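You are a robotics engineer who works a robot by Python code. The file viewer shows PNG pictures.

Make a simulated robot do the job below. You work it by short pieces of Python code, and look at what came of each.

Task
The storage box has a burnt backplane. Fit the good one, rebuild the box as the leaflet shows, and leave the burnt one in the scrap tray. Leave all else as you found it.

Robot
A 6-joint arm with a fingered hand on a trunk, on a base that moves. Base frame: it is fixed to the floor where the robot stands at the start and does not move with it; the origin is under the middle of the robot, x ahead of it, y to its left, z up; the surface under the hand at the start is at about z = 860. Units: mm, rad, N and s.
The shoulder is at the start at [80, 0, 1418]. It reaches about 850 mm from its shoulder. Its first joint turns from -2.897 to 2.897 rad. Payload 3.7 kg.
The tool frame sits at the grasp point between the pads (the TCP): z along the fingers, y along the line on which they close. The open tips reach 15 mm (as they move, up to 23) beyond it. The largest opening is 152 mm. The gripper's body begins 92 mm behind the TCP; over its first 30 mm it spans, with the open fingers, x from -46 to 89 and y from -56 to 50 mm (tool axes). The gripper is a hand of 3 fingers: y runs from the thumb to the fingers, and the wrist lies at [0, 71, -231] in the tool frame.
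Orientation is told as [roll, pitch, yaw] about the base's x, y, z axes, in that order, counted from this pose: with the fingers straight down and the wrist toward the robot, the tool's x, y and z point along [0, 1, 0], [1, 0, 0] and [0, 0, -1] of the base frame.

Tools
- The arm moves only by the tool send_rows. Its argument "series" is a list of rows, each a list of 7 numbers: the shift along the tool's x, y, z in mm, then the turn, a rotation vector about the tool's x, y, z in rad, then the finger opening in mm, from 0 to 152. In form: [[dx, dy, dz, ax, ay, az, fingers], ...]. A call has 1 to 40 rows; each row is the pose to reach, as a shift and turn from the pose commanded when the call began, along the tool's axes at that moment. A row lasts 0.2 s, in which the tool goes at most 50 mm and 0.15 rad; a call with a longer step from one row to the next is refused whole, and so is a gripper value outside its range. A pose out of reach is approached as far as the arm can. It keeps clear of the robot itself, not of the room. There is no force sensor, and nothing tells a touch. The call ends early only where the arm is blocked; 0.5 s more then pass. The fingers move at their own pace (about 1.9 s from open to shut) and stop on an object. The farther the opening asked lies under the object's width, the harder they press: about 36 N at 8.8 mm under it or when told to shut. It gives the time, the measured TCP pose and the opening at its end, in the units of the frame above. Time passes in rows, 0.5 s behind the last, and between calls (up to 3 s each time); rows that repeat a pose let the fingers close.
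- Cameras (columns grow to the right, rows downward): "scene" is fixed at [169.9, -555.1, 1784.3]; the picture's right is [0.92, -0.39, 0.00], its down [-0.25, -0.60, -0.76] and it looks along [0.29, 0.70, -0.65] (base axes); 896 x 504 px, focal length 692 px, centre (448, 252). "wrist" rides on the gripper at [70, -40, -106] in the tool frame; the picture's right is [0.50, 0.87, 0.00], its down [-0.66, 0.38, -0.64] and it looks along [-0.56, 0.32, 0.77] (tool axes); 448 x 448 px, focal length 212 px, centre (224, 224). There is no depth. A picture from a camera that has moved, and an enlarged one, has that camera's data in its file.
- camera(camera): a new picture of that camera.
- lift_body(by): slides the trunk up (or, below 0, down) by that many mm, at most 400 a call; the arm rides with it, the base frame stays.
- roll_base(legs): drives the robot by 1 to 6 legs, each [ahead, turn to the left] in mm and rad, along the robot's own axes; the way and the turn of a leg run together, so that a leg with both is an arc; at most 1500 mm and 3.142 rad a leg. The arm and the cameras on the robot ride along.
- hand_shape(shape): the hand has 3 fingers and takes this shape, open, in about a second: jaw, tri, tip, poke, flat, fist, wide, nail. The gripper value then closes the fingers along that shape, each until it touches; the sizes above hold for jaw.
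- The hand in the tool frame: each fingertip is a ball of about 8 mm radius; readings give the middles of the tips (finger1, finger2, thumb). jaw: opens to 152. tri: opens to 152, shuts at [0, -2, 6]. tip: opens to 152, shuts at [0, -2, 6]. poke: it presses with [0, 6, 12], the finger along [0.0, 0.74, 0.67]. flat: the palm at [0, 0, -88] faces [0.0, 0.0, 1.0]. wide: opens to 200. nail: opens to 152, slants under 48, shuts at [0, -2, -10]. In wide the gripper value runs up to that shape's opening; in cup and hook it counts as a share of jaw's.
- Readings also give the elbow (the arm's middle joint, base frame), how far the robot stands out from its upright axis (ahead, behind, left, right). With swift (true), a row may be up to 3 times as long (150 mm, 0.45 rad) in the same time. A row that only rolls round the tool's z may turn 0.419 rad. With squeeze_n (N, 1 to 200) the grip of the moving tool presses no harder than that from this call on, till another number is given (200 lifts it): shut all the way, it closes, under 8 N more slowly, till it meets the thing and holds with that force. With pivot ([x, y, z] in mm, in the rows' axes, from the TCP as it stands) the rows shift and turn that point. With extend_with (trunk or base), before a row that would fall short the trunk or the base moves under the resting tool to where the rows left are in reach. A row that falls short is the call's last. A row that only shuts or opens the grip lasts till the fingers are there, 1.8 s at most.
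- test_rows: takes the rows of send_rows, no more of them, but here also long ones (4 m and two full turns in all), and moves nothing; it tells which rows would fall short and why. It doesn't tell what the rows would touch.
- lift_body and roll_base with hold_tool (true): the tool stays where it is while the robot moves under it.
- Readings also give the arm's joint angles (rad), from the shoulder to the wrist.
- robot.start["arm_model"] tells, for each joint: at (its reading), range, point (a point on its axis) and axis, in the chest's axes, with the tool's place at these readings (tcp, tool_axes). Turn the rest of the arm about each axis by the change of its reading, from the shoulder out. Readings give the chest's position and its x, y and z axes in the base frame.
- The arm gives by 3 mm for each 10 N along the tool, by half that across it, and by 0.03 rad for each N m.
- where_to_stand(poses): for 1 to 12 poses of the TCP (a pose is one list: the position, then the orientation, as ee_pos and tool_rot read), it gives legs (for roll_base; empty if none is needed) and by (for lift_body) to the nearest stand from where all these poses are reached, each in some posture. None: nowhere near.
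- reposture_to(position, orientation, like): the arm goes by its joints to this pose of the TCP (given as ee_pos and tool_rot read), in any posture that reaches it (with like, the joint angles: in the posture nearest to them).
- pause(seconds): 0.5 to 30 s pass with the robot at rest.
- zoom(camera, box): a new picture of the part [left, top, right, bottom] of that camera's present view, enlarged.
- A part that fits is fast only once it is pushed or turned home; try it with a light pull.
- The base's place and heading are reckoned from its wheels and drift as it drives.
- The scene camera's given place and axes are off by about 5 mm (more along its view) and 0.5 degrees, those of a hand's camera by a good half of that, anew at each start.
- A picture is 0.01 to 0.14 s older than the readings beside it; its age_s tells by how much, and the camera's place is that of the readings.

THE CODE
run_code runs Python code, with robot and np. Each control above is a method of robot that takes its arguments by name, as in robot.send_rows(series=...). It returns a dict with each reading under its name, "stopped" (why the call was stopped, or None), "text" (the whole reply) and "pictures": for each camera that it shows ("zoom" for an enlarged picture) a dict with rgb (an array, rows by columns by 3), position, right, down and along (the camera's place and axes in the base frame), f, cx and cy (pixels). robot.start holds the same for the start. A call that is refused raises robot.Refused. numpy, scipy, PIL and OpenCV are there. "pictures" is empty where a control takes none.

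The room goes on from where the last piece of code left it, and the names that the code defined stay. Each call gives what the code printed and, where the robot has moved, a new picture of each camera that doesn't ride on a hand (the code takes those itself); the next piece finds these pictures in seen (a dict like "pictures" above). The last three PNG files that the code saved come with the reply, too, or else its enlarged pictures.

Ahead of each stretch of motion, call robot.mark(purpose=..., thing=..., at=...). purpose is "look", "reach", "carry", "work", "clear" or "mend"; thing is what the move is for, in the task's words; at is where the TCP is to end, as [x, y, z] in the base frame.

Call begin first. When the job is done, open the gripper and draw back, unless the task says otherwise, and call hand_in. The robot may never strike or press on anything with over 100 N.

Request:
begin()

```text
The code runs in /workdir/runs/start0.
t: 0.0
ee_pos: [461.3, 383.8, 1068.5]
tool_rot: [0.001, -0.001, -0.001]
finger_gap: 152.1
shape: jaw
fingertips: [[73.1, 42.0, 6.2], [-72.5, 42.4, 5.9], [0.6, -83.8, 5.3]]
joint angles: [-0.703, 1.354, 0.0, 0.04, 0.459, -1.929, 0.747]
elbow: [339.4, 220.5, 1382.3]
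trunk travel left (down, up): [-779.0, 61.0]
robot x, y, heading: [-0.5, 3.8, -0.003]
stands out: [594.0, 268.0, 479.0, 304.0]
chest position: [0.2, 1.0, 1418.1]
chest axes: [[1.0, 0.0, 0.0], [0.0, 1.0, -0.0001], [0.0, 0.0001, 1.0]]
at 0 s; pictures: scene
```

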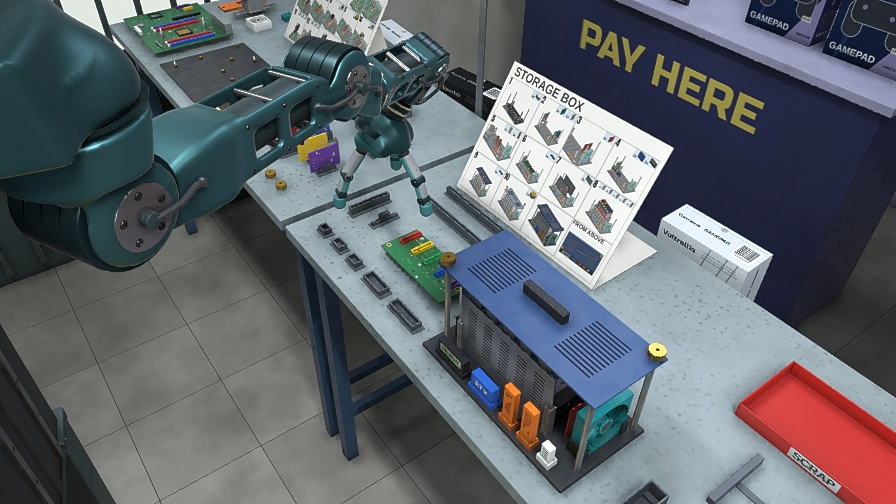

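```python
from PIL import Image
import os, json
print(robot.start.keys())
print(robot.start['arm_model'])
def Z(box,name,cam='scene'):
    r=robot.zoom(camera=cam,box=box)
    p=r['pictures']['zoom']
    Image.fromarray(p['rgb']).save(name+'.png')
    return p
p=Z([460,50,690,300],'leaf')
print(p['rgb'].shape,{k:v for k,v in p.items() if k!='rgb'})
p=Z([400,220,690,500],'box')
p=Z([290,170,490,350],'left')
```

```text
dict_keys(['stopped', 'text', 't', 'ee_pos', 'tool_rot', 'finger_gap', 'shape', 'fingertips', 'joint angles', 'elbow', 'trunk travel left (down, up)', 'robot x, y, heading', 'stands out', 'chest position', 'chest axes', 'pictures', 'arm_model'])
{'at': [-0.7025, 1.35525, 0.0, 0.03997, 0.45937, -1.92772, 0.7463], 'range': [[-2.86234, 2.86234], [-1.15192, 2.16421], [0.0, 0.0], [0.03491, 2.56563], [-2.86234, 2.86234], [-2.00713, 0.95993], [-3.00197, 3.00197]], 'point': [[79.9, -0.2, 98.3], [79.9, -0.2, 0.1], [156.3, 64.4, -21.8], [340.1, 220.1, -38.7], [398.4, 269.4, -87.8], [532.1, 382.6, -118.9], [487.1, 382.6, -172.5]], 'axis': [[0.0, 0.0001, -1.0], [0.6461, -0.7632, -0.0001], [0.0, 0.0, 0.0], [0.6461, -0.7632, -0.0001], [0.7515, 0.6362, -0.1746], [0.5201, -0.7341, -0.4366], [-0.643, 0.0, -0.7659]], 'slides': [False, False, False, False, False, False, False], 'tcp': [461.4, 382.6, -349.4], 'tool_axes': [[-0.0001, 1.0, 0.0001], [1.0, 0.0001, -0.0002], [-0.0002, 0.0001, -1.0]]}
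(504, 896, 3) {'position': array([ 169.9, -555.1, 1784.3]), 'right': array([ 0.9216, -0.3882,  0.    ]), 'down': array([-0.2538, -0.6025, -0.7567]), 'along': array([ 0.2938,  0.6973, -0.6538]), 'f': 1395.8, 'cx': 192.0, 'cy': 407.2, 'age_s': 0.028}
at 0 s; pictures: leaf.png, box.png, left.png
```

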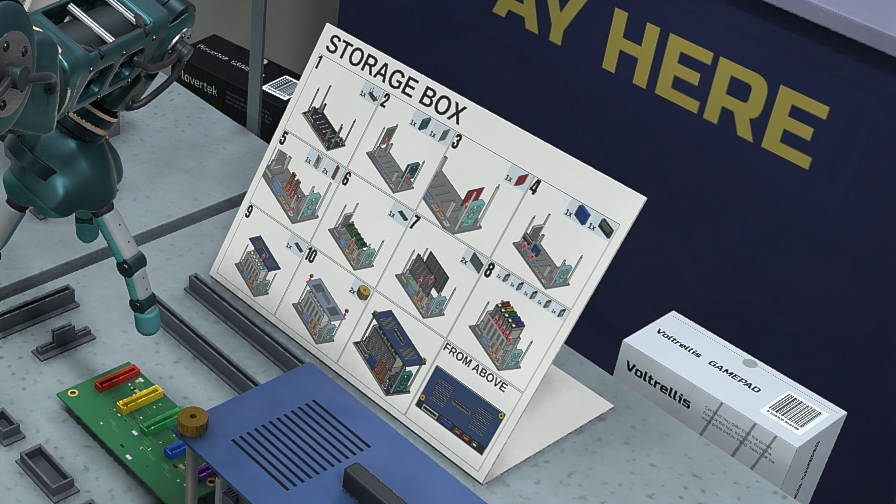

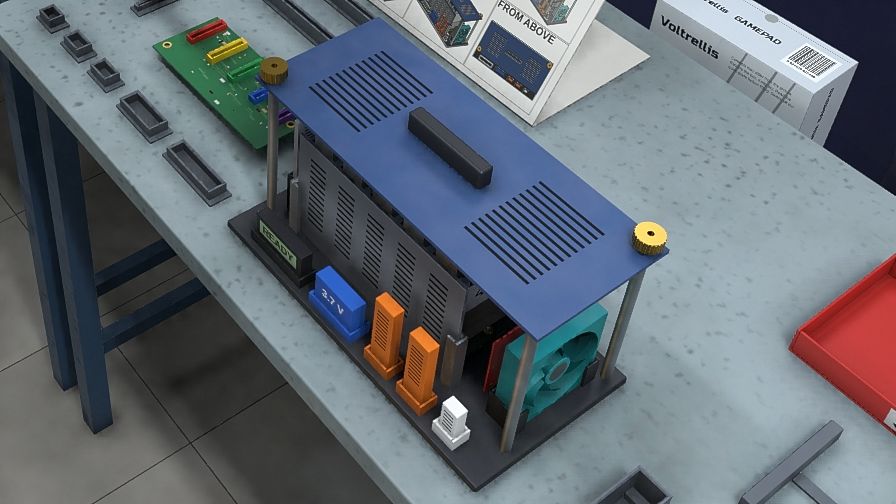

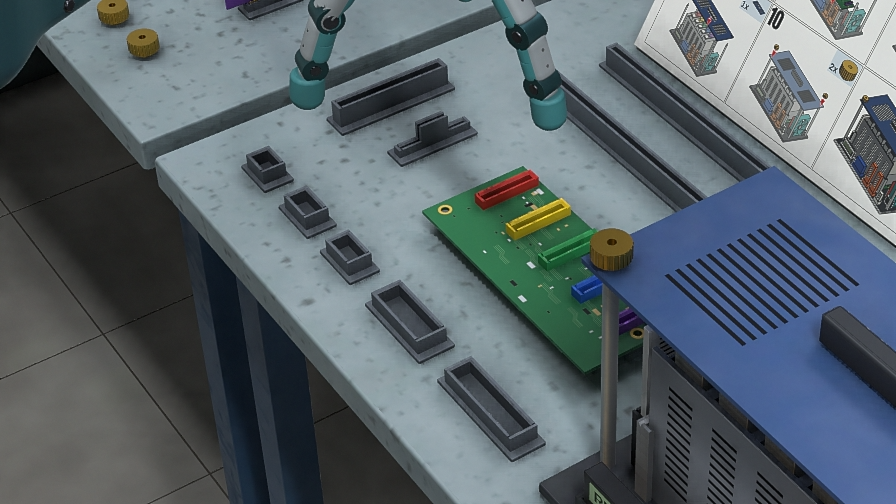

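```python
p=Z([480,75,600,175],'l1')
p=Z([545,105,665,205],'l2')
p=Z([460,130,580,230],'l3')
```

```text
at 0 s; pictures: l1.png, l2.png, l3.png
```

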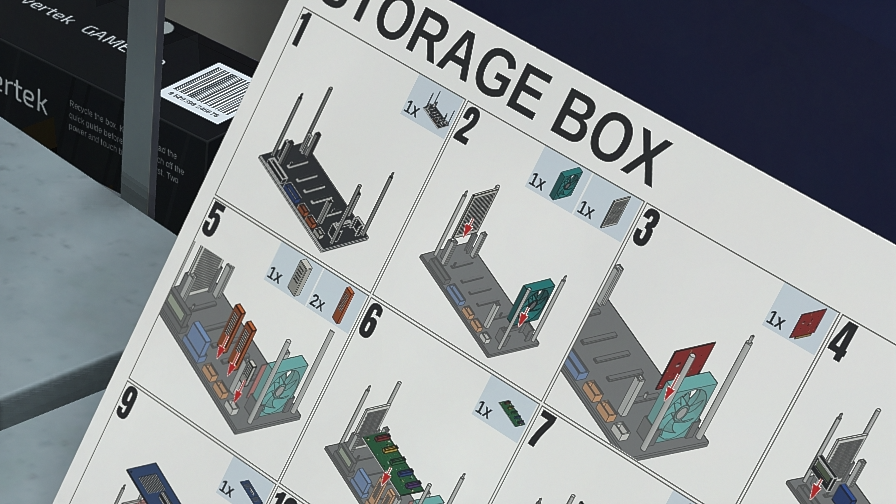

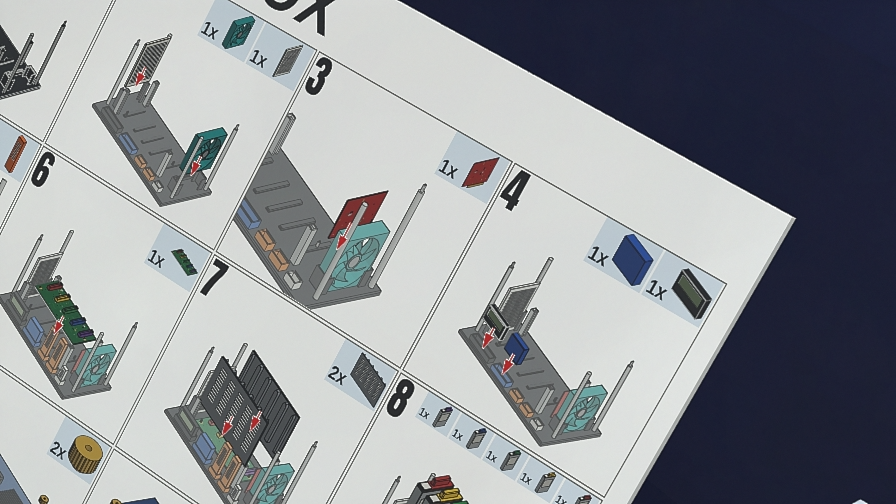

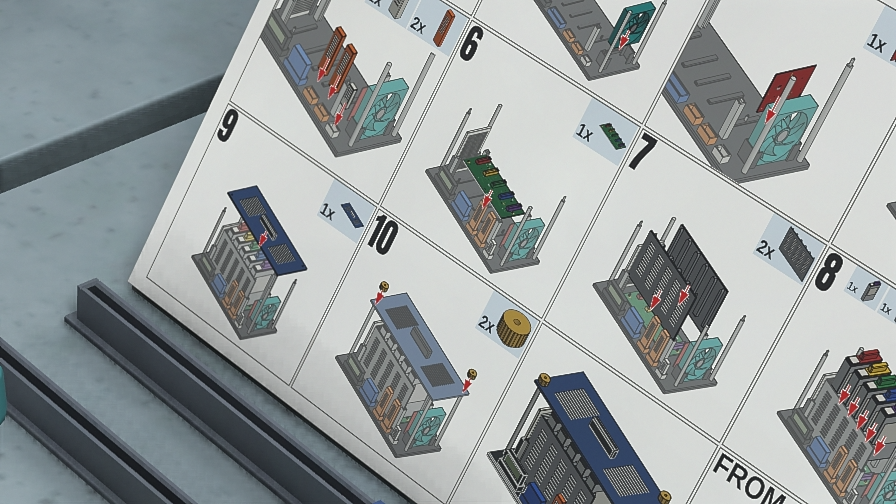

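```python
p=Z([520,175,640,285],'l4')
p=Z([600,340,896,504],'l5')
r=robot.camera(camera='wrist'); Image.fromarray(r['pictures']['wrist']['rgb']).resize((896,896),Image.LANCZOS).save('w.png')
print({k:v for k,v in r['pictures']['wrist'].items() if k!='rgb'})
```

```text
{'position': array([ 421.5,  452.6, 1174.3]), 'right': array([ 8.662e-01,  4.998e-01, -2.000e-04]), 'down': array([ 0.3823, -0.6625,  0.6442]), 'along': array([ 0.3219, -0.5581, -0.7649]), 'f': 212.4, 'cx': 224.0, 'cy': 224.0, 'age_s': 0.045}
at 0 s; pictures: l4.png, l5.png, w.png
```

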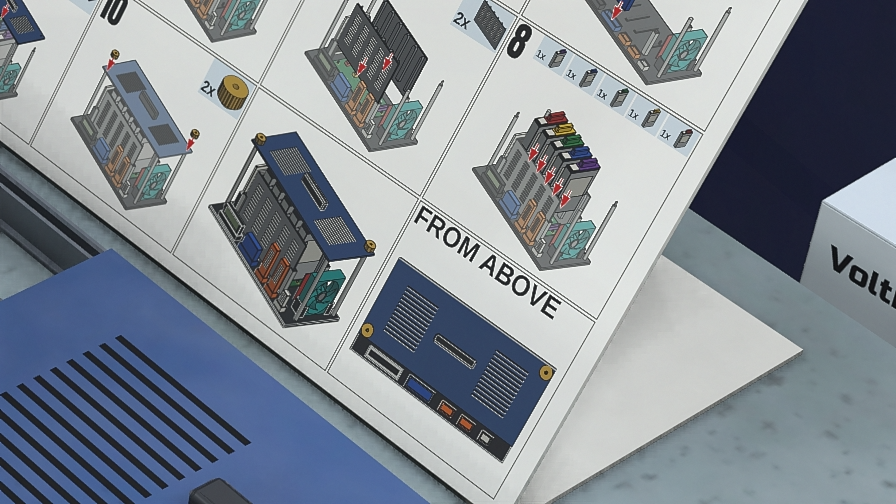

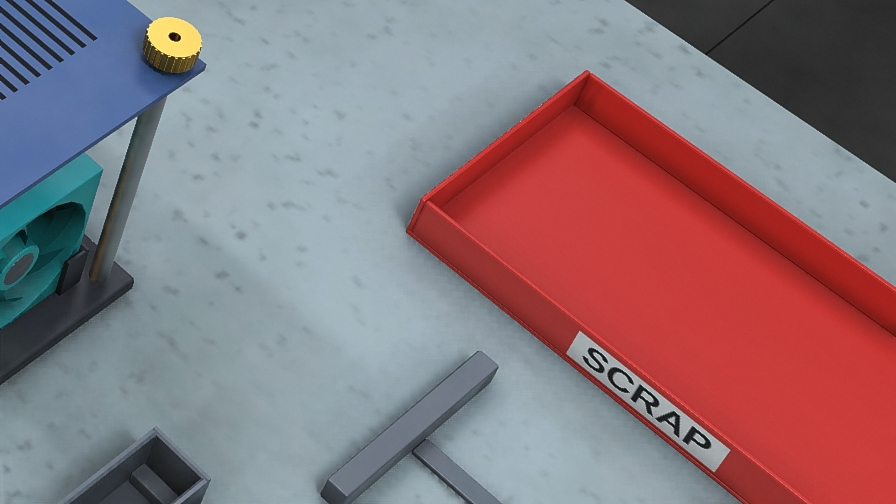

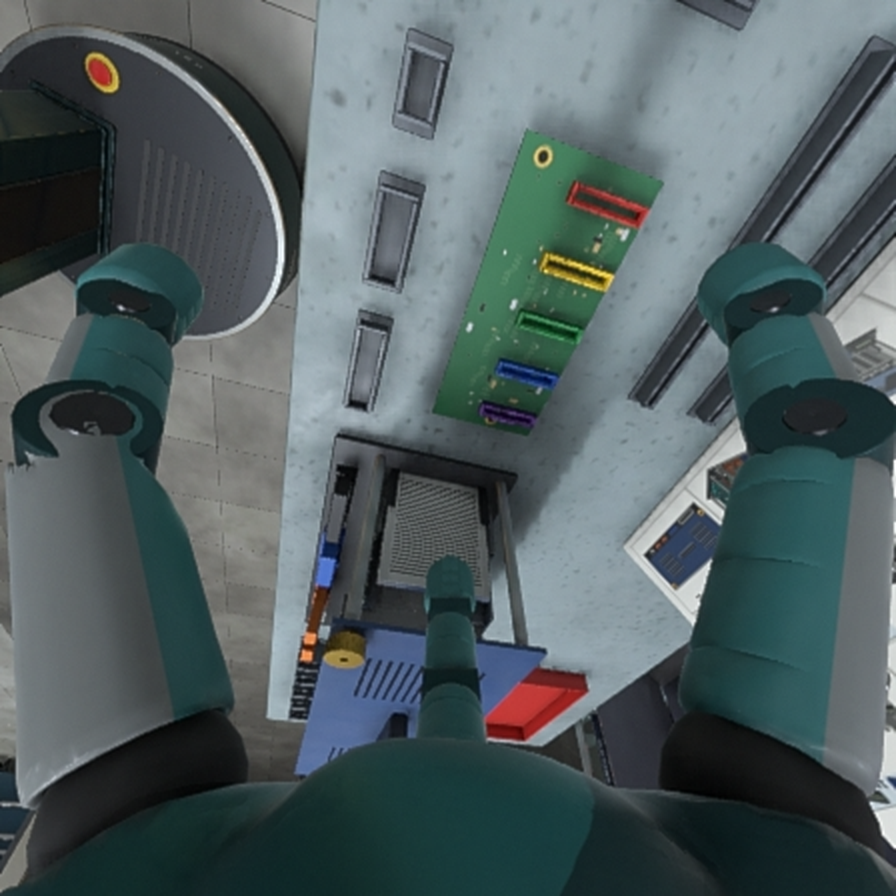

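```python
import cv2
from scipy.spatial.transform import Rotation as Rot
np.set_printoptions(precision=1,suppress=True,linewidth=160)
def ray(p,u,v):
    d=np.array(p['along'])+np.array(p['right'])*(u-p['cx'])/p['f']+np.array(p['down'])*(v-p['cy'])/p['f']
    return np.array(p['position'],float),d/np.linalg.norm(d)
def onz(p,u,v,z):
    o,d=ray(p,u,v); return o+d*(z-o[2])/d[2]
def onax(p,u,v,ax,val):
    o,d=ray(p,u,v); return o+d*(val-o[ax])/d[ax]
def proj(p,X):
    X=np.array(X,float)-np.array(p['position'])
    z=X@np.array(p['along'])
    return np.stack([p['cx']+p['f']*(X@np.array(p['right']))/z,p['cy']+p['f']*(X@np.array(p['down']))/z],-1)
def tri(*obs):
    A=np.zeros((3,3));b=np.zeros(3);rs=[]
    for p,u,v in obs:
        o,d=ray(p,u,v);M=np.eye(3)-np.outer(d,d);A+=M;b+=M@o;rs.append((o,M))
    X=np.linalg.solve(A,b)
    return X,np.array([np.linalg.norm(M@(X-o)) for o,M in rs])
S0=robot.camera(camera='scene')['pictures']['scene']
W0=robot.camera(camera='wrist')['pictures']['wrist']
zb=Z([400,220,690,500],'box'); zl=Z([290,170,490,350],'left'); zr=Z([600,340,896,504],'r')
print('base corners',[onz(zb,*q,860) for q in [(229,226),(476,491),(626,381)]])
print('table front',onz(S0,286,229,860),onz(S0,530,500,860))
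print('nutA',tri((zb,274,65),(W0,344/2,658/2)))
print('board corner',tri((zl,423,211),(W0,528/2,130/2)),tri((zl,523,167),(W0,663/2,182/2)),tri((zl,586,373),(W0,433/2,412/2)))
print('base corner',tri((zb,229,221),(W0,337/2,435/2)))
print('tray',[onz(zr,*q,860) for q in [(407,232),(576,107),(730,490)]])
print('H',[onz(zr,*q,860) for q in [(322,495),(497,372),(156,460)]])
os.remove('box.png');os.remove('left.png');os.remove('r.png')
Z([420,235,480,285],'a');Z([630,330,690,380],'b');Z([410,300,530,400],'c')
```

```text
base corners [array([447. , 214.8, 860. ]), array([ 528.1, -127. ,  860. ]), array([701.2, -86.4, 860. ])]
table front [297.2 633.1 860. ] [ 481.8 -119.8  860. ]
nutA (array([ 492.8,  205.2, 1063.8]), array([2.3, 2.3]))
board corner (array([459.8, 460.5, 897.9]), array([5.7, 5.7])) (array([539.7, 478.1, 900.3]), array([3.6, 3.6])) (array([506.3, 273.9, 890.8]), array([4.5, 4.5]))
base corner (array([448.1, 203.8, 880.6]), array([4.8, 4.8]))
tray [array([ 854.7, -115.1,  860. ]), array([999.2, -84.4, 860. ]), array([ 896.5, -293.5,  860. ])]
H [array([ 715.4, -220. ,  860. ]), array([ 839.1, -200. ,  860. ]), array([ 653.3, -174. ,  860. ])]
at 0 s; pictures: a.png, b.png, c.png
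```

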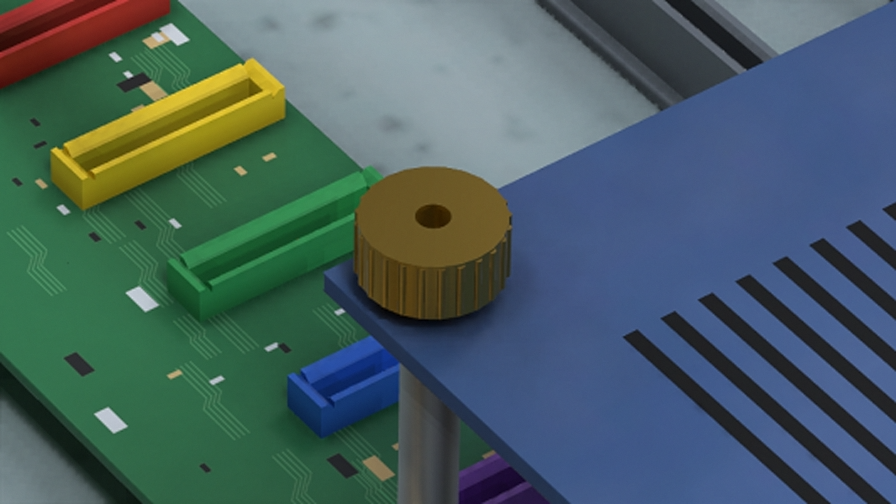

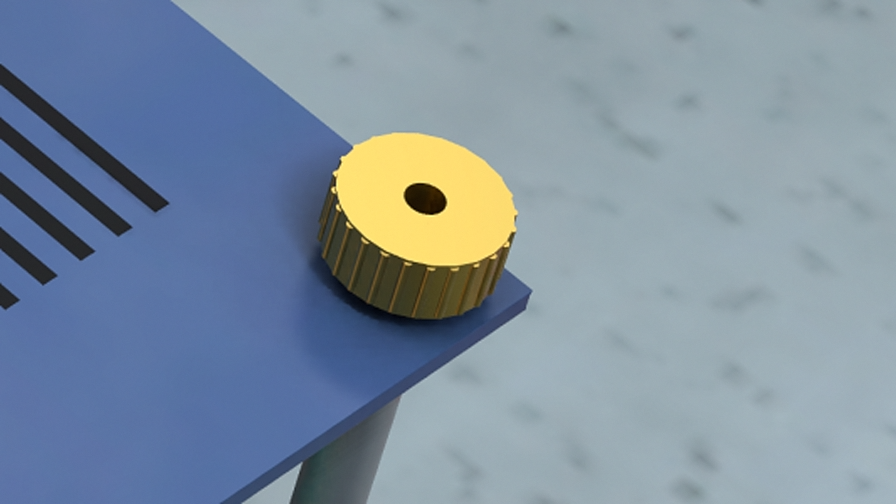

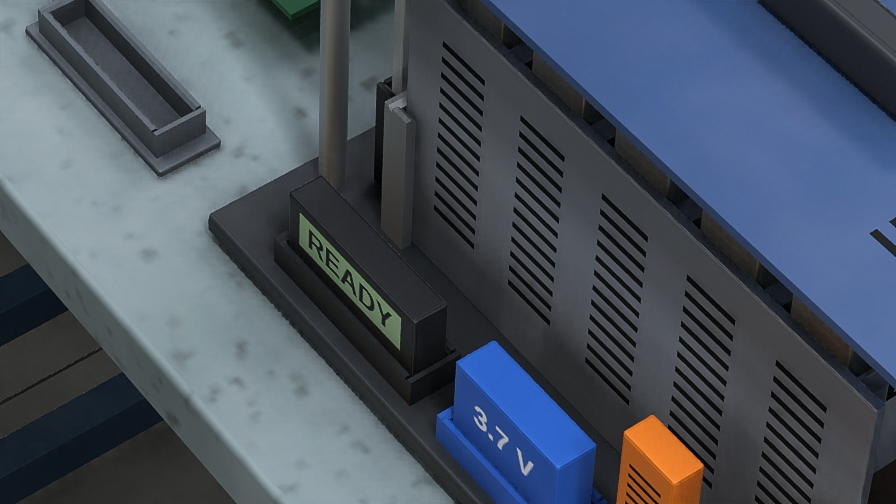

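```python
def crop(box,name,scale=None,cam='scene'):
    # zoom and crop to the box
    p=robot.zoom(camera=cam,box=box)['pictures']['zoom']
    Image.fromarray(p['rgb']).save(name+'.png'); return p
for f in ['a','b','c']: os.remove(f+'.png')
crop([505,145,560,190],'a');crop([540,165,595,215],'b');crop([578,180,640,240],'c')
```

```text
at 0 s; pictures: a.png, b.png, c.png
```

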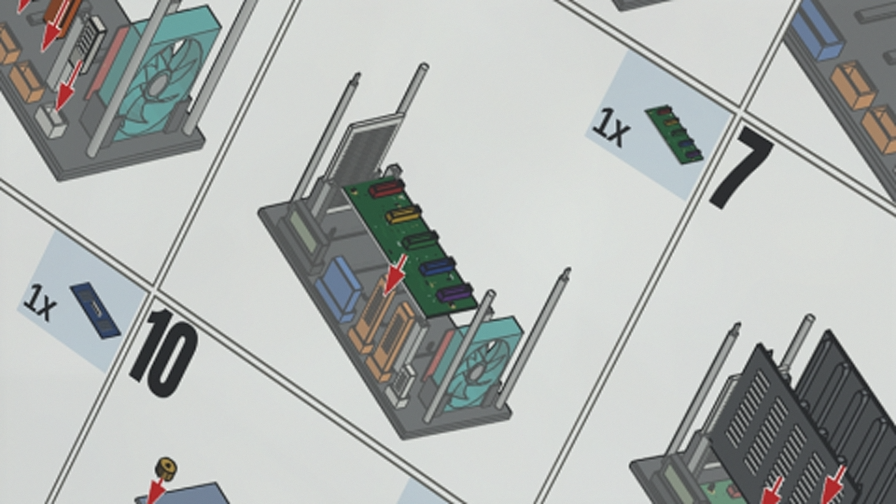

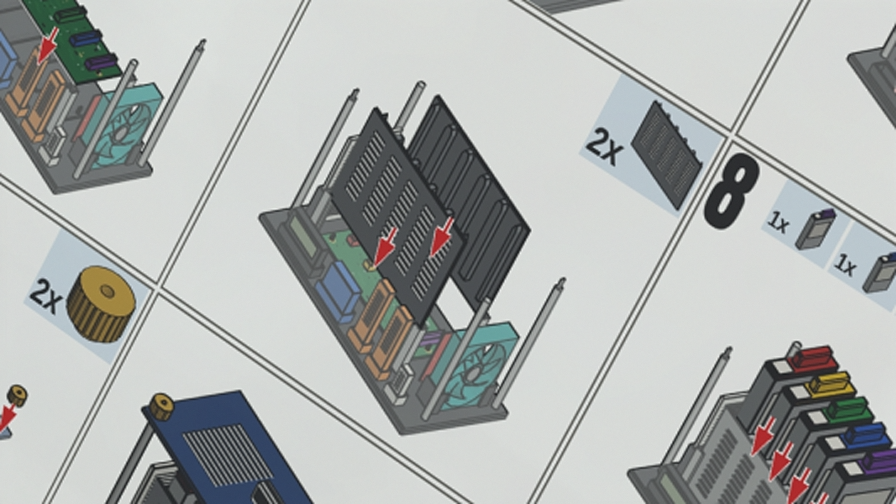

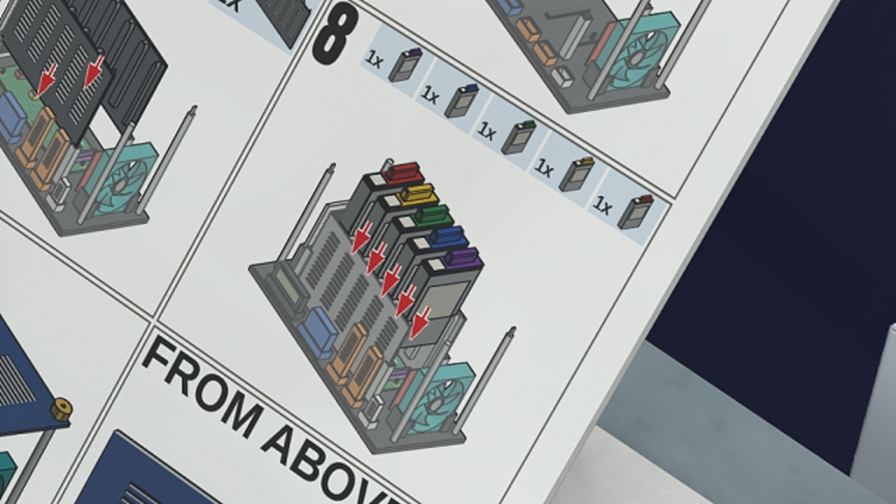

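```python
crop([495,88,540,130],'a');crop([560,125,610,170],'b');crop([375,220,475,310],'c')
```

```text
at 0 s; pictures: a.png, b.png, c.png
```

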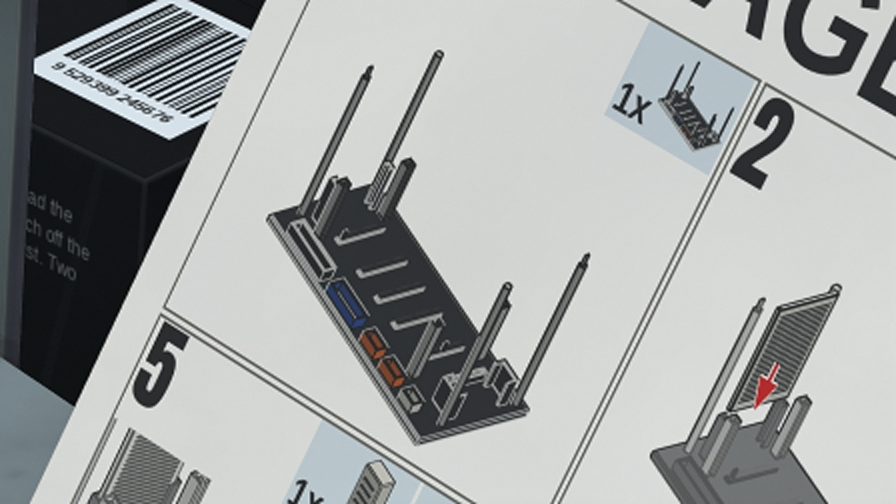

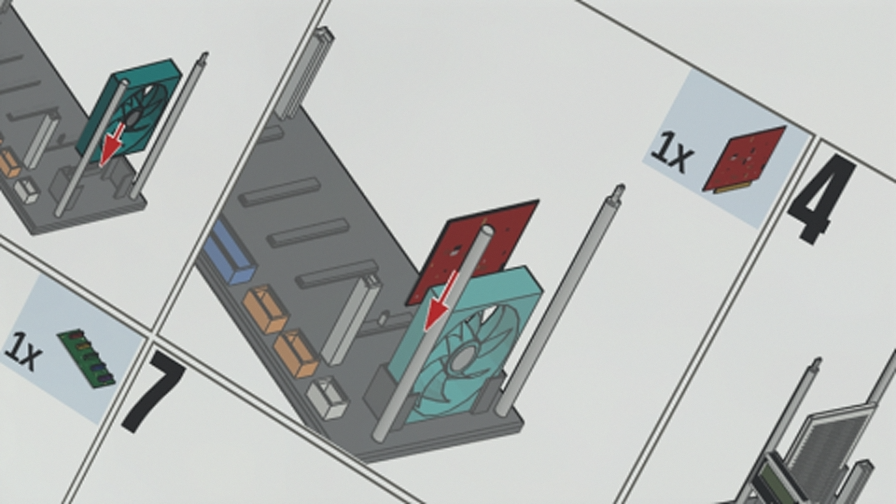

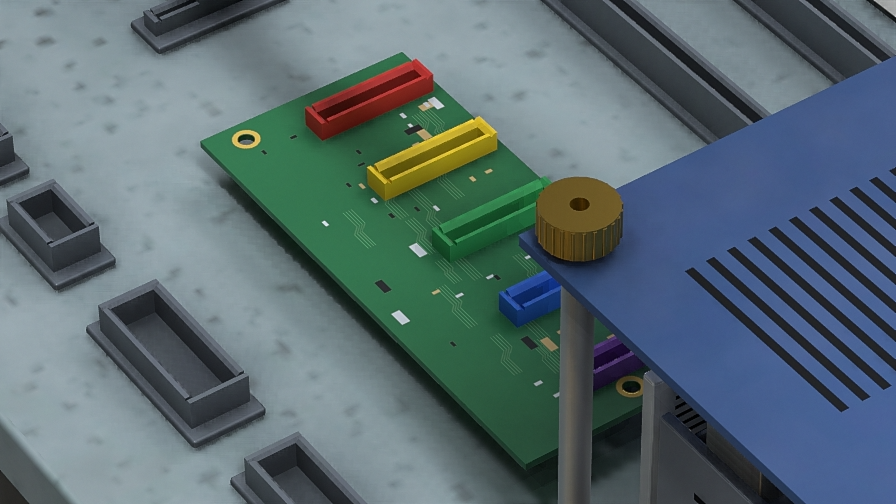

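```python
crop([120,200,300,400],'a',cam='wrist');crop([200,50,350,230],'b',cam='wrist');crop([520,370,660,500],'c')
```

```text
at 0 s; pictures: a.png, b.png, c.png
```

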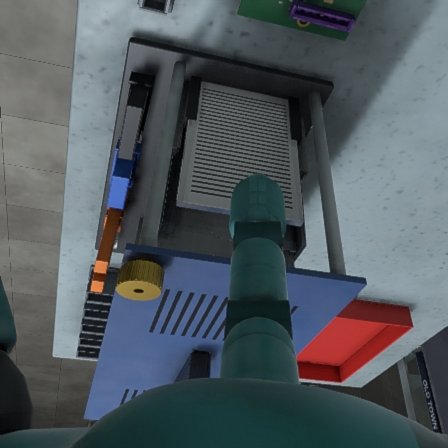

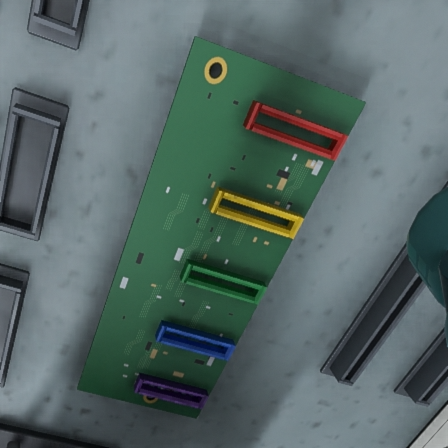

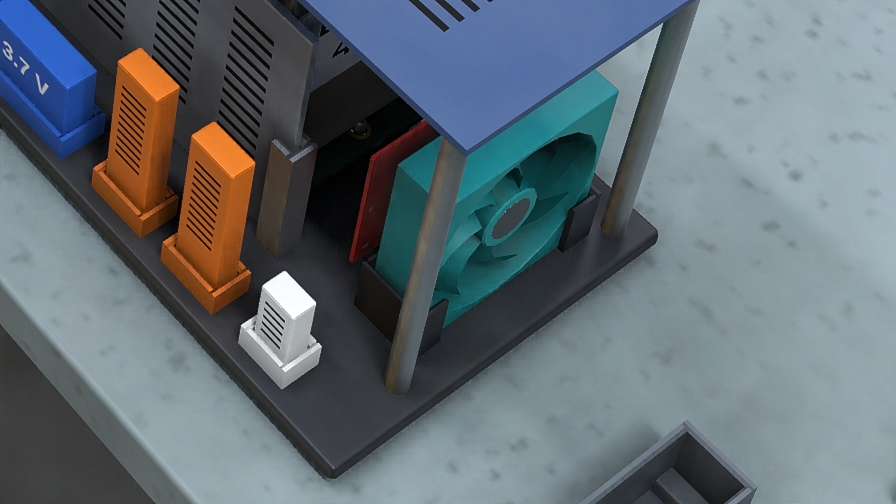

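```python
AM=robot.start['arm_model']
q0=np.array(AM['at']);PT=np.array(AM['point']);AX=np.array(AM['axis']);RNG=np.array(AM['range'])
T0=np.array(AM['tcp']);TA0=np.array(AM['tool_axes']).T
R0=np.array([[0,1,0],[1,0,0],[0,0,-1.]]).T
def Rtool(rpy): return Rot.from_euler('xyz',rpy).as_matrix()@R0
def rpy_of(R): return Rot.from_matrix(R@R0.T).as_euler('xyz')
IDX=[0,1,3,4,5,6]
def fk(q,pts=False):
    R=np.eye(3);t=np.zeros(3);P=[];A=[]
    for i in IDX:
        a=AX[i]/np.linalg.norm(AX[i])
        P.append(R@PT[i]+t);A.append(R@a)
        Ri=Rot.from_rotvec(a*(q[i]-q0[i])).as_matrix()
        t=t+R@(PT[i]-Ri@PT[i]);R=R@Ri
    if pts: return R@T0+t,R@TA0,np.array(P),np.array(A)
    return R@T0+t,R@TA0
def ik(p,R,qs,it=60,lim=True):
    q=np.array(qs,float)
    for k in range(it):
        x,Rx,P,A=fk(q,True)
        e=np.r_[p-x,200*Rot.from_matrix(R@Rx.T).as_rotvec()]
        if np.linalg.norm(e)<0.05: break
        J=np.vstack([np.cross(A,x-P).T,200*A.T])
        dq=np.linalg.solve(J.T@J+25*np.eye(6),J.T@e)
        dq*=min(1,0.3/np.abs(dq).max())
        q[IDX]+=dq
        if lim:q=np.clip(q,RNG[:,0],RNG[:,1])
    return q,np.linalg.norm(e)
st=robot.start
ee=np.array(st['ee_pos']);Rt=Rtool(st['tool_rot'])
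tips=np.array(st['fingertips'])@Rt.T+ee
print(tips)
p=crop([320,100,450,225],'a')
print(proj(p,tips))
print(proj(W0,tips)*2)
im=p['rgb'].copy()
for u,v in proj(p,tips): cv2.circle(im,(int(round(u)),int(round(v))),int(8*p['f']/1150),(255,0,0),1)
Image.fromarray(im).save('a.png')
print(np.array(PT))
os.remove('b.png');os.remove('c.png')
```

```text
[[ 503.4  456.9 1062.4]
 [ 503.6  311.3 1062.6]
 [ 377.5  384.5 1063.1]]
[[514.9 288.8]
 [633.6 468.9]
 [294.4 441.1]]
[[731.4 278.9]
 [449.2 566.1]
 [166.6 279. ]]
[[  79.9   -0.2   98.3]
 [  79.9   -0.2    0.1]
 [ 156.3   64.4  -21.8]
 [ 340.1  220.1  -38.7]
 [ 398.4  269.4  -87.8]
 [ 532.1  382.6 -118.9]
 [ 487.1  382.6 -172.5]]
at 0 s; pictures: a.png
```

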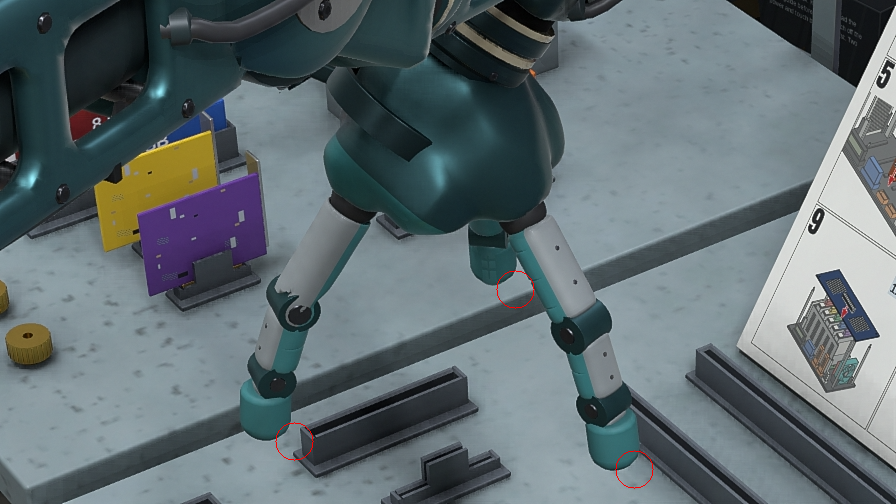

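```python
TH=0.233
def Rz(a): return Rot.from_euler('z',a).as_matrix()
seeds=[np.array(s,float) for s in ([0,0.8,0,1.0,0,-1.5,0],[0,0.8,0,1.0,0,-1.0,2.8],[0,0.8,0,1.0,0,-1.0,-2.8],[0,0.8,0,1.0,0.6,-1.4,1.5],[0,0.8,0,1.0,-0.6,-1.4,-1.5],[0,.8,0,1,2.5,0.7,0],[0,.8,0,1,-2.5,0.7,0])]
def solve_all(pt,yaw,base,zc):
    # pt in table frame, base=(a,b,heading)
    Rb=Rz(base[2]);p=Rb.T@(np.array(pt,float)-[base[0],base[1],zc]);R=Rb.T@Rtool([0,0,yaw])
    out=[]
    for s in seeds:
        s=s.copy();s[0]=-np.arctan2(p[1],p[0]-80)
        q,e=ik(p,R,s,40)
        if e<0.5 and not any(np.abs(q-o).max()<0.05 for o in out): out.append(q)
    return out
np.set_printoptions(precision=2)
tg={'nutA':(520,85,1060),'nutB':(645,-230,1060),'lid':(585,-70,1060),'drive':(585,-50,1020),'driveUp':(585,-50,1170),'board':(585,-50,890),'newb':(583,246,895),'rail':(740,260,990),'dh':(540,-450,1010),'lidrest':(706,-490,900),'tray':(865,-430,890)}
for base in [(170,-110,0)]:
  for n,pt in tg.items():
    for yaw in [0,np.pi/2,np.pi,-np.pi/2]:
        r=[zc for zc in (1470,1418,1350,1280,1200) if solve_all(pt,yaw,base,zc)]
        s=solve_all(pt,yaw,base,r[0]) if r else ''
        print(n,round(yaw,2),r,s)
```

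```text
nutA 0 [] 
nutA 1.57 [] 
nutA 3.14 [1470, 1418] [array([-0.77,  0.09,  0.  ,  2.25, -0.48, -1.78, -2.6 ])]
nutA -1.57 [1470] [array([-0.43,  0.14,  0.  ,  2.18,  0.67, -1.9 ,  2.36])]
nutB 0 [] 
nutB 1.57 [1470] [array([ 0.12,  0.4 ,  0.  ,  1.79, -0.76, -1.96, -2.07])]
nutB 3.14 [1470, 1418, 1350] [array([ 0.35,  0.26,  0.  ,  2.  ,  0.22, -1.6 ,  2.87])]
nutB -1.57 [] 
lid 0 [] 
lid 1.57 [] 
lid 3.14 [] 
lid -1.57 [] 
drive 0 [] 
drive 1.57 [] 
drive 3.14 [1470, 1418] [array([-0.22,  0.01,  0.  ,  2.18, -0.14, -1.5 , -2.96])]
drive -1.57 [] 
driveUp 0 [] 
driveUp 1.57 [] 
driveUp 3.14 [] 
driveUp -1.57 [] 
board 0 [] 
board 1.57 [1470, 1418] [array([-0.37,  0.18,  0.  ,  1.44, -0.67, -1.85, -1.32])]
board 3.14 [1470, 1418, 1350, 1280] [array([-0.22, -0.08,  0.  ,  1.76, -0.17, -1.  , -2.88])]
board -1.57 [1470, 1418, 1350] [array([ 0.03,  0.11,  0.  ,  1.54,  0.7 , -1.65,  1.6 ])]
newb 0 [] 
newb 1.57 [] 
newb 3.14 [1470, 1418, 1350, 1280, 1200] [array([-0.94,  0.46,  0.  ,  1.03, -0.61, -1.12, -2.04])]
newb -1.57 [1470, 1418, 1350, 1280, 1200] [array([-0.71,  0.45,  0.  ,  1.05,  0.59, -1.08,  2.11])]
rail 0 [] 
rail 1.57 [] 
rail 3.14 [1418, 1350, 1280, 1200] [array([-0.72,  0.94,  0.  ,  0.67, -0.5 , -1.1 , -2.31])]
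rail -1.57 [1418, 1350, 1280, 1200] [array([-0.55,  1.14,  0.  ,  0.24,  0.68, -1.07,  1.88])]
dh 0 [] 
dh 1.57 [1470, 1418, 1350] [array([ 0.75,  0.33,  0.  ,  1.69, -0.49, -1.51, -2.42])]
dh 3.14 [1470, 1418, 1350] [array([ 1.  ,  0.36,  0.  ,  1.65,  0.57, -1.58,  2.27])]
dh -1.57 [] 
lidrest 0 [] 
lidrest 1.57 [1350, 1280, 1200] [array([ 0.6 ,  0.9 ,  0.  ,  0.67, -0.61, -1.2 , -2.05])]
lidrest 3.14 [1350, 1280, 1200] [array([ 0.78,  0.84,  0.  ,  0.79,  0.52, -1.15,  2.27])]
lidrest -1.57 [] 
tray 0 [] 
tray 1.57 [] 
tray 3.14 [] 
tray -1.57 []
at 0 s; pictures: none, as the robot has not moved
```

```python
SH=PT[1].copy();WR=PT[5].copy()
w_tool=TA0.T@(WR-T0)
L1=np.linalg.norm(PT[3]-SH);L2=np.linalg.norm(WR-PT[3])
def pitch(v): return np.arctan2(v[2],np.hypot(v[0],v[1]))
p1_0=pitch(PT[3]-SH);p2_0=pitch(WR-PT[3]);az0=np.arctan2((WR-SH)[1],(WR-SH)[0])
U=AX/np.maximum(np.linalg.norm(AX,axis=1,keepdims=True),1e-9)
def rv(a,t):
    K=np.array([[0,-a[2],a[1]],[a[2],0,-a[0]],[-a[1],a[0],0]]);return np.eye(3)+np.sin(t)*K+(1-np.cos(t))*K@K
def sang(a,b,n):
    a=a-n*(a@n);b=b-n*(b@n);return np.arctan2(np.cross(a,b)@n,a@b)
def wrap(a): return (a+np.pi)%(2*np.pi)-np.pi
def aik(p,R):
    w=p+R@w_tool-SH;d=np.linalg.norm(w)
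    if d>L1+L2-0.5 or d<120: return None,-(d-L1-L2)/100-0.01
    az=np.arctan2(w[1],w[0]);pl=pitch(w)
    p1=pl-np.arccos((L1**2+d*d-L2**2)/(2*L1*d));p2=pl+np.arccos((L2**2+d*d-L1**2)/(2*L2*d))
    q=q0.copy();q[0]=q0[0]-(az-az0);q[1]=q0[1]+p1-p1_0;q[3]=q0[3]+(p2-p2_0)-(p1-p1_0)
    Ra=rv(U[0],q[0]-q0[0])@rv(U[1],q[1]-q0[1])@rv(U[3],q[3]-q0[3])
    M=Ra.T@R@TA0.T
    j7=M@U[6]
    q[5]=-np.arccos(np.clip(j7@U[4],-1,1))
    R6=rv(U[5],q[5]-q0[5])
    d5=sang(R6@U[6],j7,U[4]);q[4]=wrap(q0[4]+d5)
    M7=(rv(U[4],d5)@R6).T@M
    q[6]=wrap(q0[6]+sang(U[5],M7@U[5],U[6]))
    m=min((np.minimum(q-RNG[:,0],RNG[:,1]-q))[IDX].min(),(L1+L2-d)/100)
    return q,m
q,m=aik(np.array([500,-100,-400.]),Rtool([0,0,2.]));print(q,m,fk(q))
def marg(pt,yaw,sa,sb,zc):
    return aik(np.array(pt,float)-[sa-80,sb,zc],Rtool([0,0,yaw]))
tr={'lid':([(585,-70,1060),(585,-70,1110),(706,-490,900),(706,-490,1100)],0),
'drv':([(585,-130,1020),(585,25,1020),(585,-130,1160),(585,25,1160),(540,-330,1010),(540,-560,1010),(540,-330,1160),(540,-560,1060)],30),
'pan':([(535,-50,990),(635,-50,990),(535,-50,1100),(635,-50,1100),(690,260,980),(740,260,980)],0),
'old':([(585,-50,890),(585,-50,1100),(865,-430,890)],None),
'new':([(585,-50,890),(585,-50,1100),(583,246,895)],None)}
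import itertools,time
t=time.time()
for n,(pts,y0) in tr.items():
    print(n);res=[]
    yaws=[y for y in (np.arange(-180,180,30) if y0 is None else np.arange(-180,180,60)+y0) if abs(y)>=90]
    for sa in range(50,301,50):
        row=[]
        for sb in range(-400,201,100):
            best=(-9,)
            for y in yaws:
                for zc in (1479,1418,1350,1280):
                    ms=[];sg=set()
                    for pt in pts:
                        q,m=marg(pt,np.radians(y),sa,sb,zc);ms.append(m)
                        if m<best[0] or q is None: break
                        sg.add(q[6]>0)
                    m=min(ms) if len(sg)<2 else -9
                    if m>best[0]:best=(m,y,zc)
            row.append('%5.2f %4d %4d'%best if best[0]>0 else ' '*15)
        print(sa,' | '.join(row))
print(time.time()-t)
```

```text
[ 0.09  0.39  0.    1.83 -0.61 -1.79 -2.36] 0.2200292500772949 (array([ 499.95, -100.02, -400.03]), array([[-0.91, -0.42, -0.  ],
       [-0.42,  0.91,  0.  ],
       [ 0.  ,  0.  , -1.  ]]))
lid
50                 |                 |                 |                 |                 |                 |                
100                 |                 |                 |                 |                 |                 |                
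150  0.10 -120 1350 |                 |                 |                 |                 |                 |                
200  0.07 -120 1418 |  0.01 -120 1418 |                 |                 |                 |                 |                
250  0.08 -120 1479 |  0.05 -120 1479 |                 |                 |                 |                 |                
300                 |                 |                 |                 |                 |                 |                
drv
50                 |                 |                 |                 |                 |                 |                
100                 |                 |                 |                 |                 |                 |                
150                 |                 |                 |                 |                 |                 |                
200                 |                 |                 |                 |                 |                 |                
250                 |                 |                 |                 |                 |                 |                
300                 |                 |                 |                 |                 |                 |                
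pan
50                 |                 |                 |                 |                 |                 |                
100                 |                 |                 |                 |                 |                 |                
150                 |                 |                 |                 |                 |                 |  0.03  120 1418
200                 |                 |                 |                 |                 |                 |  0.20  120 1479
250                 |                 |                 |                 |                 |  0.12  120 1479 |  0.12  120 1479
300                 |                 |                 |                 |                 |  0.05  120 1479 |  0.04  120 1479
old
50                 |                 |                 |                 |                 |                 |                
100                 |                 |                 |                 |                 |                 |                
150                 |                 |                 |                 |                 |                 |                
200                 |                 |                 |                 |                 |                 |                
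250                 |                 |                 |                 |                 |                 |                
300                 |                 |                 |                 |                 |                 |                
new
50                 |                 |                 |                 |  0.14  150 1350 |  0.20  120 1350 |  0.26  120 1350
100                 |                 |                 |  0.01 -120 1418 |  0.18  150 1418 |  0.22 -150 1479 |  0.36  120 1418
150                 |                 |                 |  0.03 -120 1479 |  0.21  150 1479 |  0.28  120 1479 |  0.34  120 1479
200                 |                 |  0.03 -120 1418 |  0.09 -120 1479 |  0.18  150 1479 |  0.21  120 1479 |  0.27  120 1479
250                 |                 |  0.06 -120 1479 |  0.11  150 1479 |  0.15  150 1479 |  0.16  120 1479 |  0.20  120 1479
300                 |                 |                 |  0.05  150 1479 |  0.07  150 1479 |  0.12  120 1479 |  0.12  120 1479
2.1391162872314453
at 0 s; pictures: none, as the robot has not moved
```

```python
def zoomsq(cam,cx,cy,half):
    return robot.zoom(camera=cam,box=[cx-half,cy-half,cx+half,cy+half])['pictures']['zoom']
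def mosaic(cam,s=3):
    # whole view, s times enlarged, stitched from zooms (no motion)
    base=robot.camera(camera=cam)['pictures'][cam]
    H,W=base['rgb'].shape[:2]
    out=np.zeros((H*s,W*s,3),np.uint8)
    for i in range(s):
        for j in range(s):
            p=robot.zoom(camera=cam,box=[j*W/s,i*H/s,(j+1)*W/s,(i+1)*H/s])['pictures']['zoom']
            dx=base['cx']*s-p['cx'];dy=base['cy']*s-p['cy']
            if abs(dx-j*W)>0.3 or abs(dy-i*H)>0.3 or abs(p['f']-base['f']*s)>1: print('odd',dx,dy,p['f'])
            out[i*H:(i+1)*H,j*W:(j+1)*W]=p['rgb']
    m=dict(base);m.update(rgb=out,f=p['f'],cx=base['cx']*s,cy=base['cy']*s);return m
t=time.time()
MW0=mosaic('wrist',4);MS0=mosaic('scene',4);print(time.time()-t,MW0['f'],MS0['f'])
def show(p,box,name,sc=1,grid=50,pts=None,gain=1):
    l,t,r,b=[int(x) for x in box];l=max(l,0);t=max(t,0)
    im=p['rgb'][t:b,l:r]
    if gain!=1: im=(255*(im/255.)**(1/gain)).astype(np.uint8)
    im=cv2.resize(im,None,fx=sc,fy=sc,interpolation=cv2.INTER_CUBIC).copy()
    if grid:
        for x in range((l//grid+1)*grid,r,grid):
            X=int((x-l)*sc);cv2.line(im,(X,0),(X,8),(255,255,0),1);cv2.putText(im,str(x),(X-14,20),0,0.38,(255,255,0),1)
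        for y in range((t//grid+1)*grid,b,grid):
            Y=int((y-t)*sc);cv2.line(im,(0,Y),(8,Y),(255,255,0),1);cv2.putText(im,str(y),(10,Y+4),0,0.38,(255,255,0),1)
    if pts is not None:
        for u,v in np.array(pts).reshape(-1,2):
            cv2.drawMarker(im,(int(round((u-l)*sc-.5)),int(round((v-t)*sc-.5))),(255,0,255),0,9,1)
    Image.fromarray(im).save(name+'.png')
show(MW0,[550,0,1650,1000],'a',grid=100);show(MS0,[1220,700,2120,1400],'b',sc=1.4,grid=100);show(MW0,[500,800,1250,1600],'c',sc=1.4,grid=100)
```

```text
16.704285621643066 849.7 2769.5
at 0 s; pictures: a.png, b.png, c.png
```

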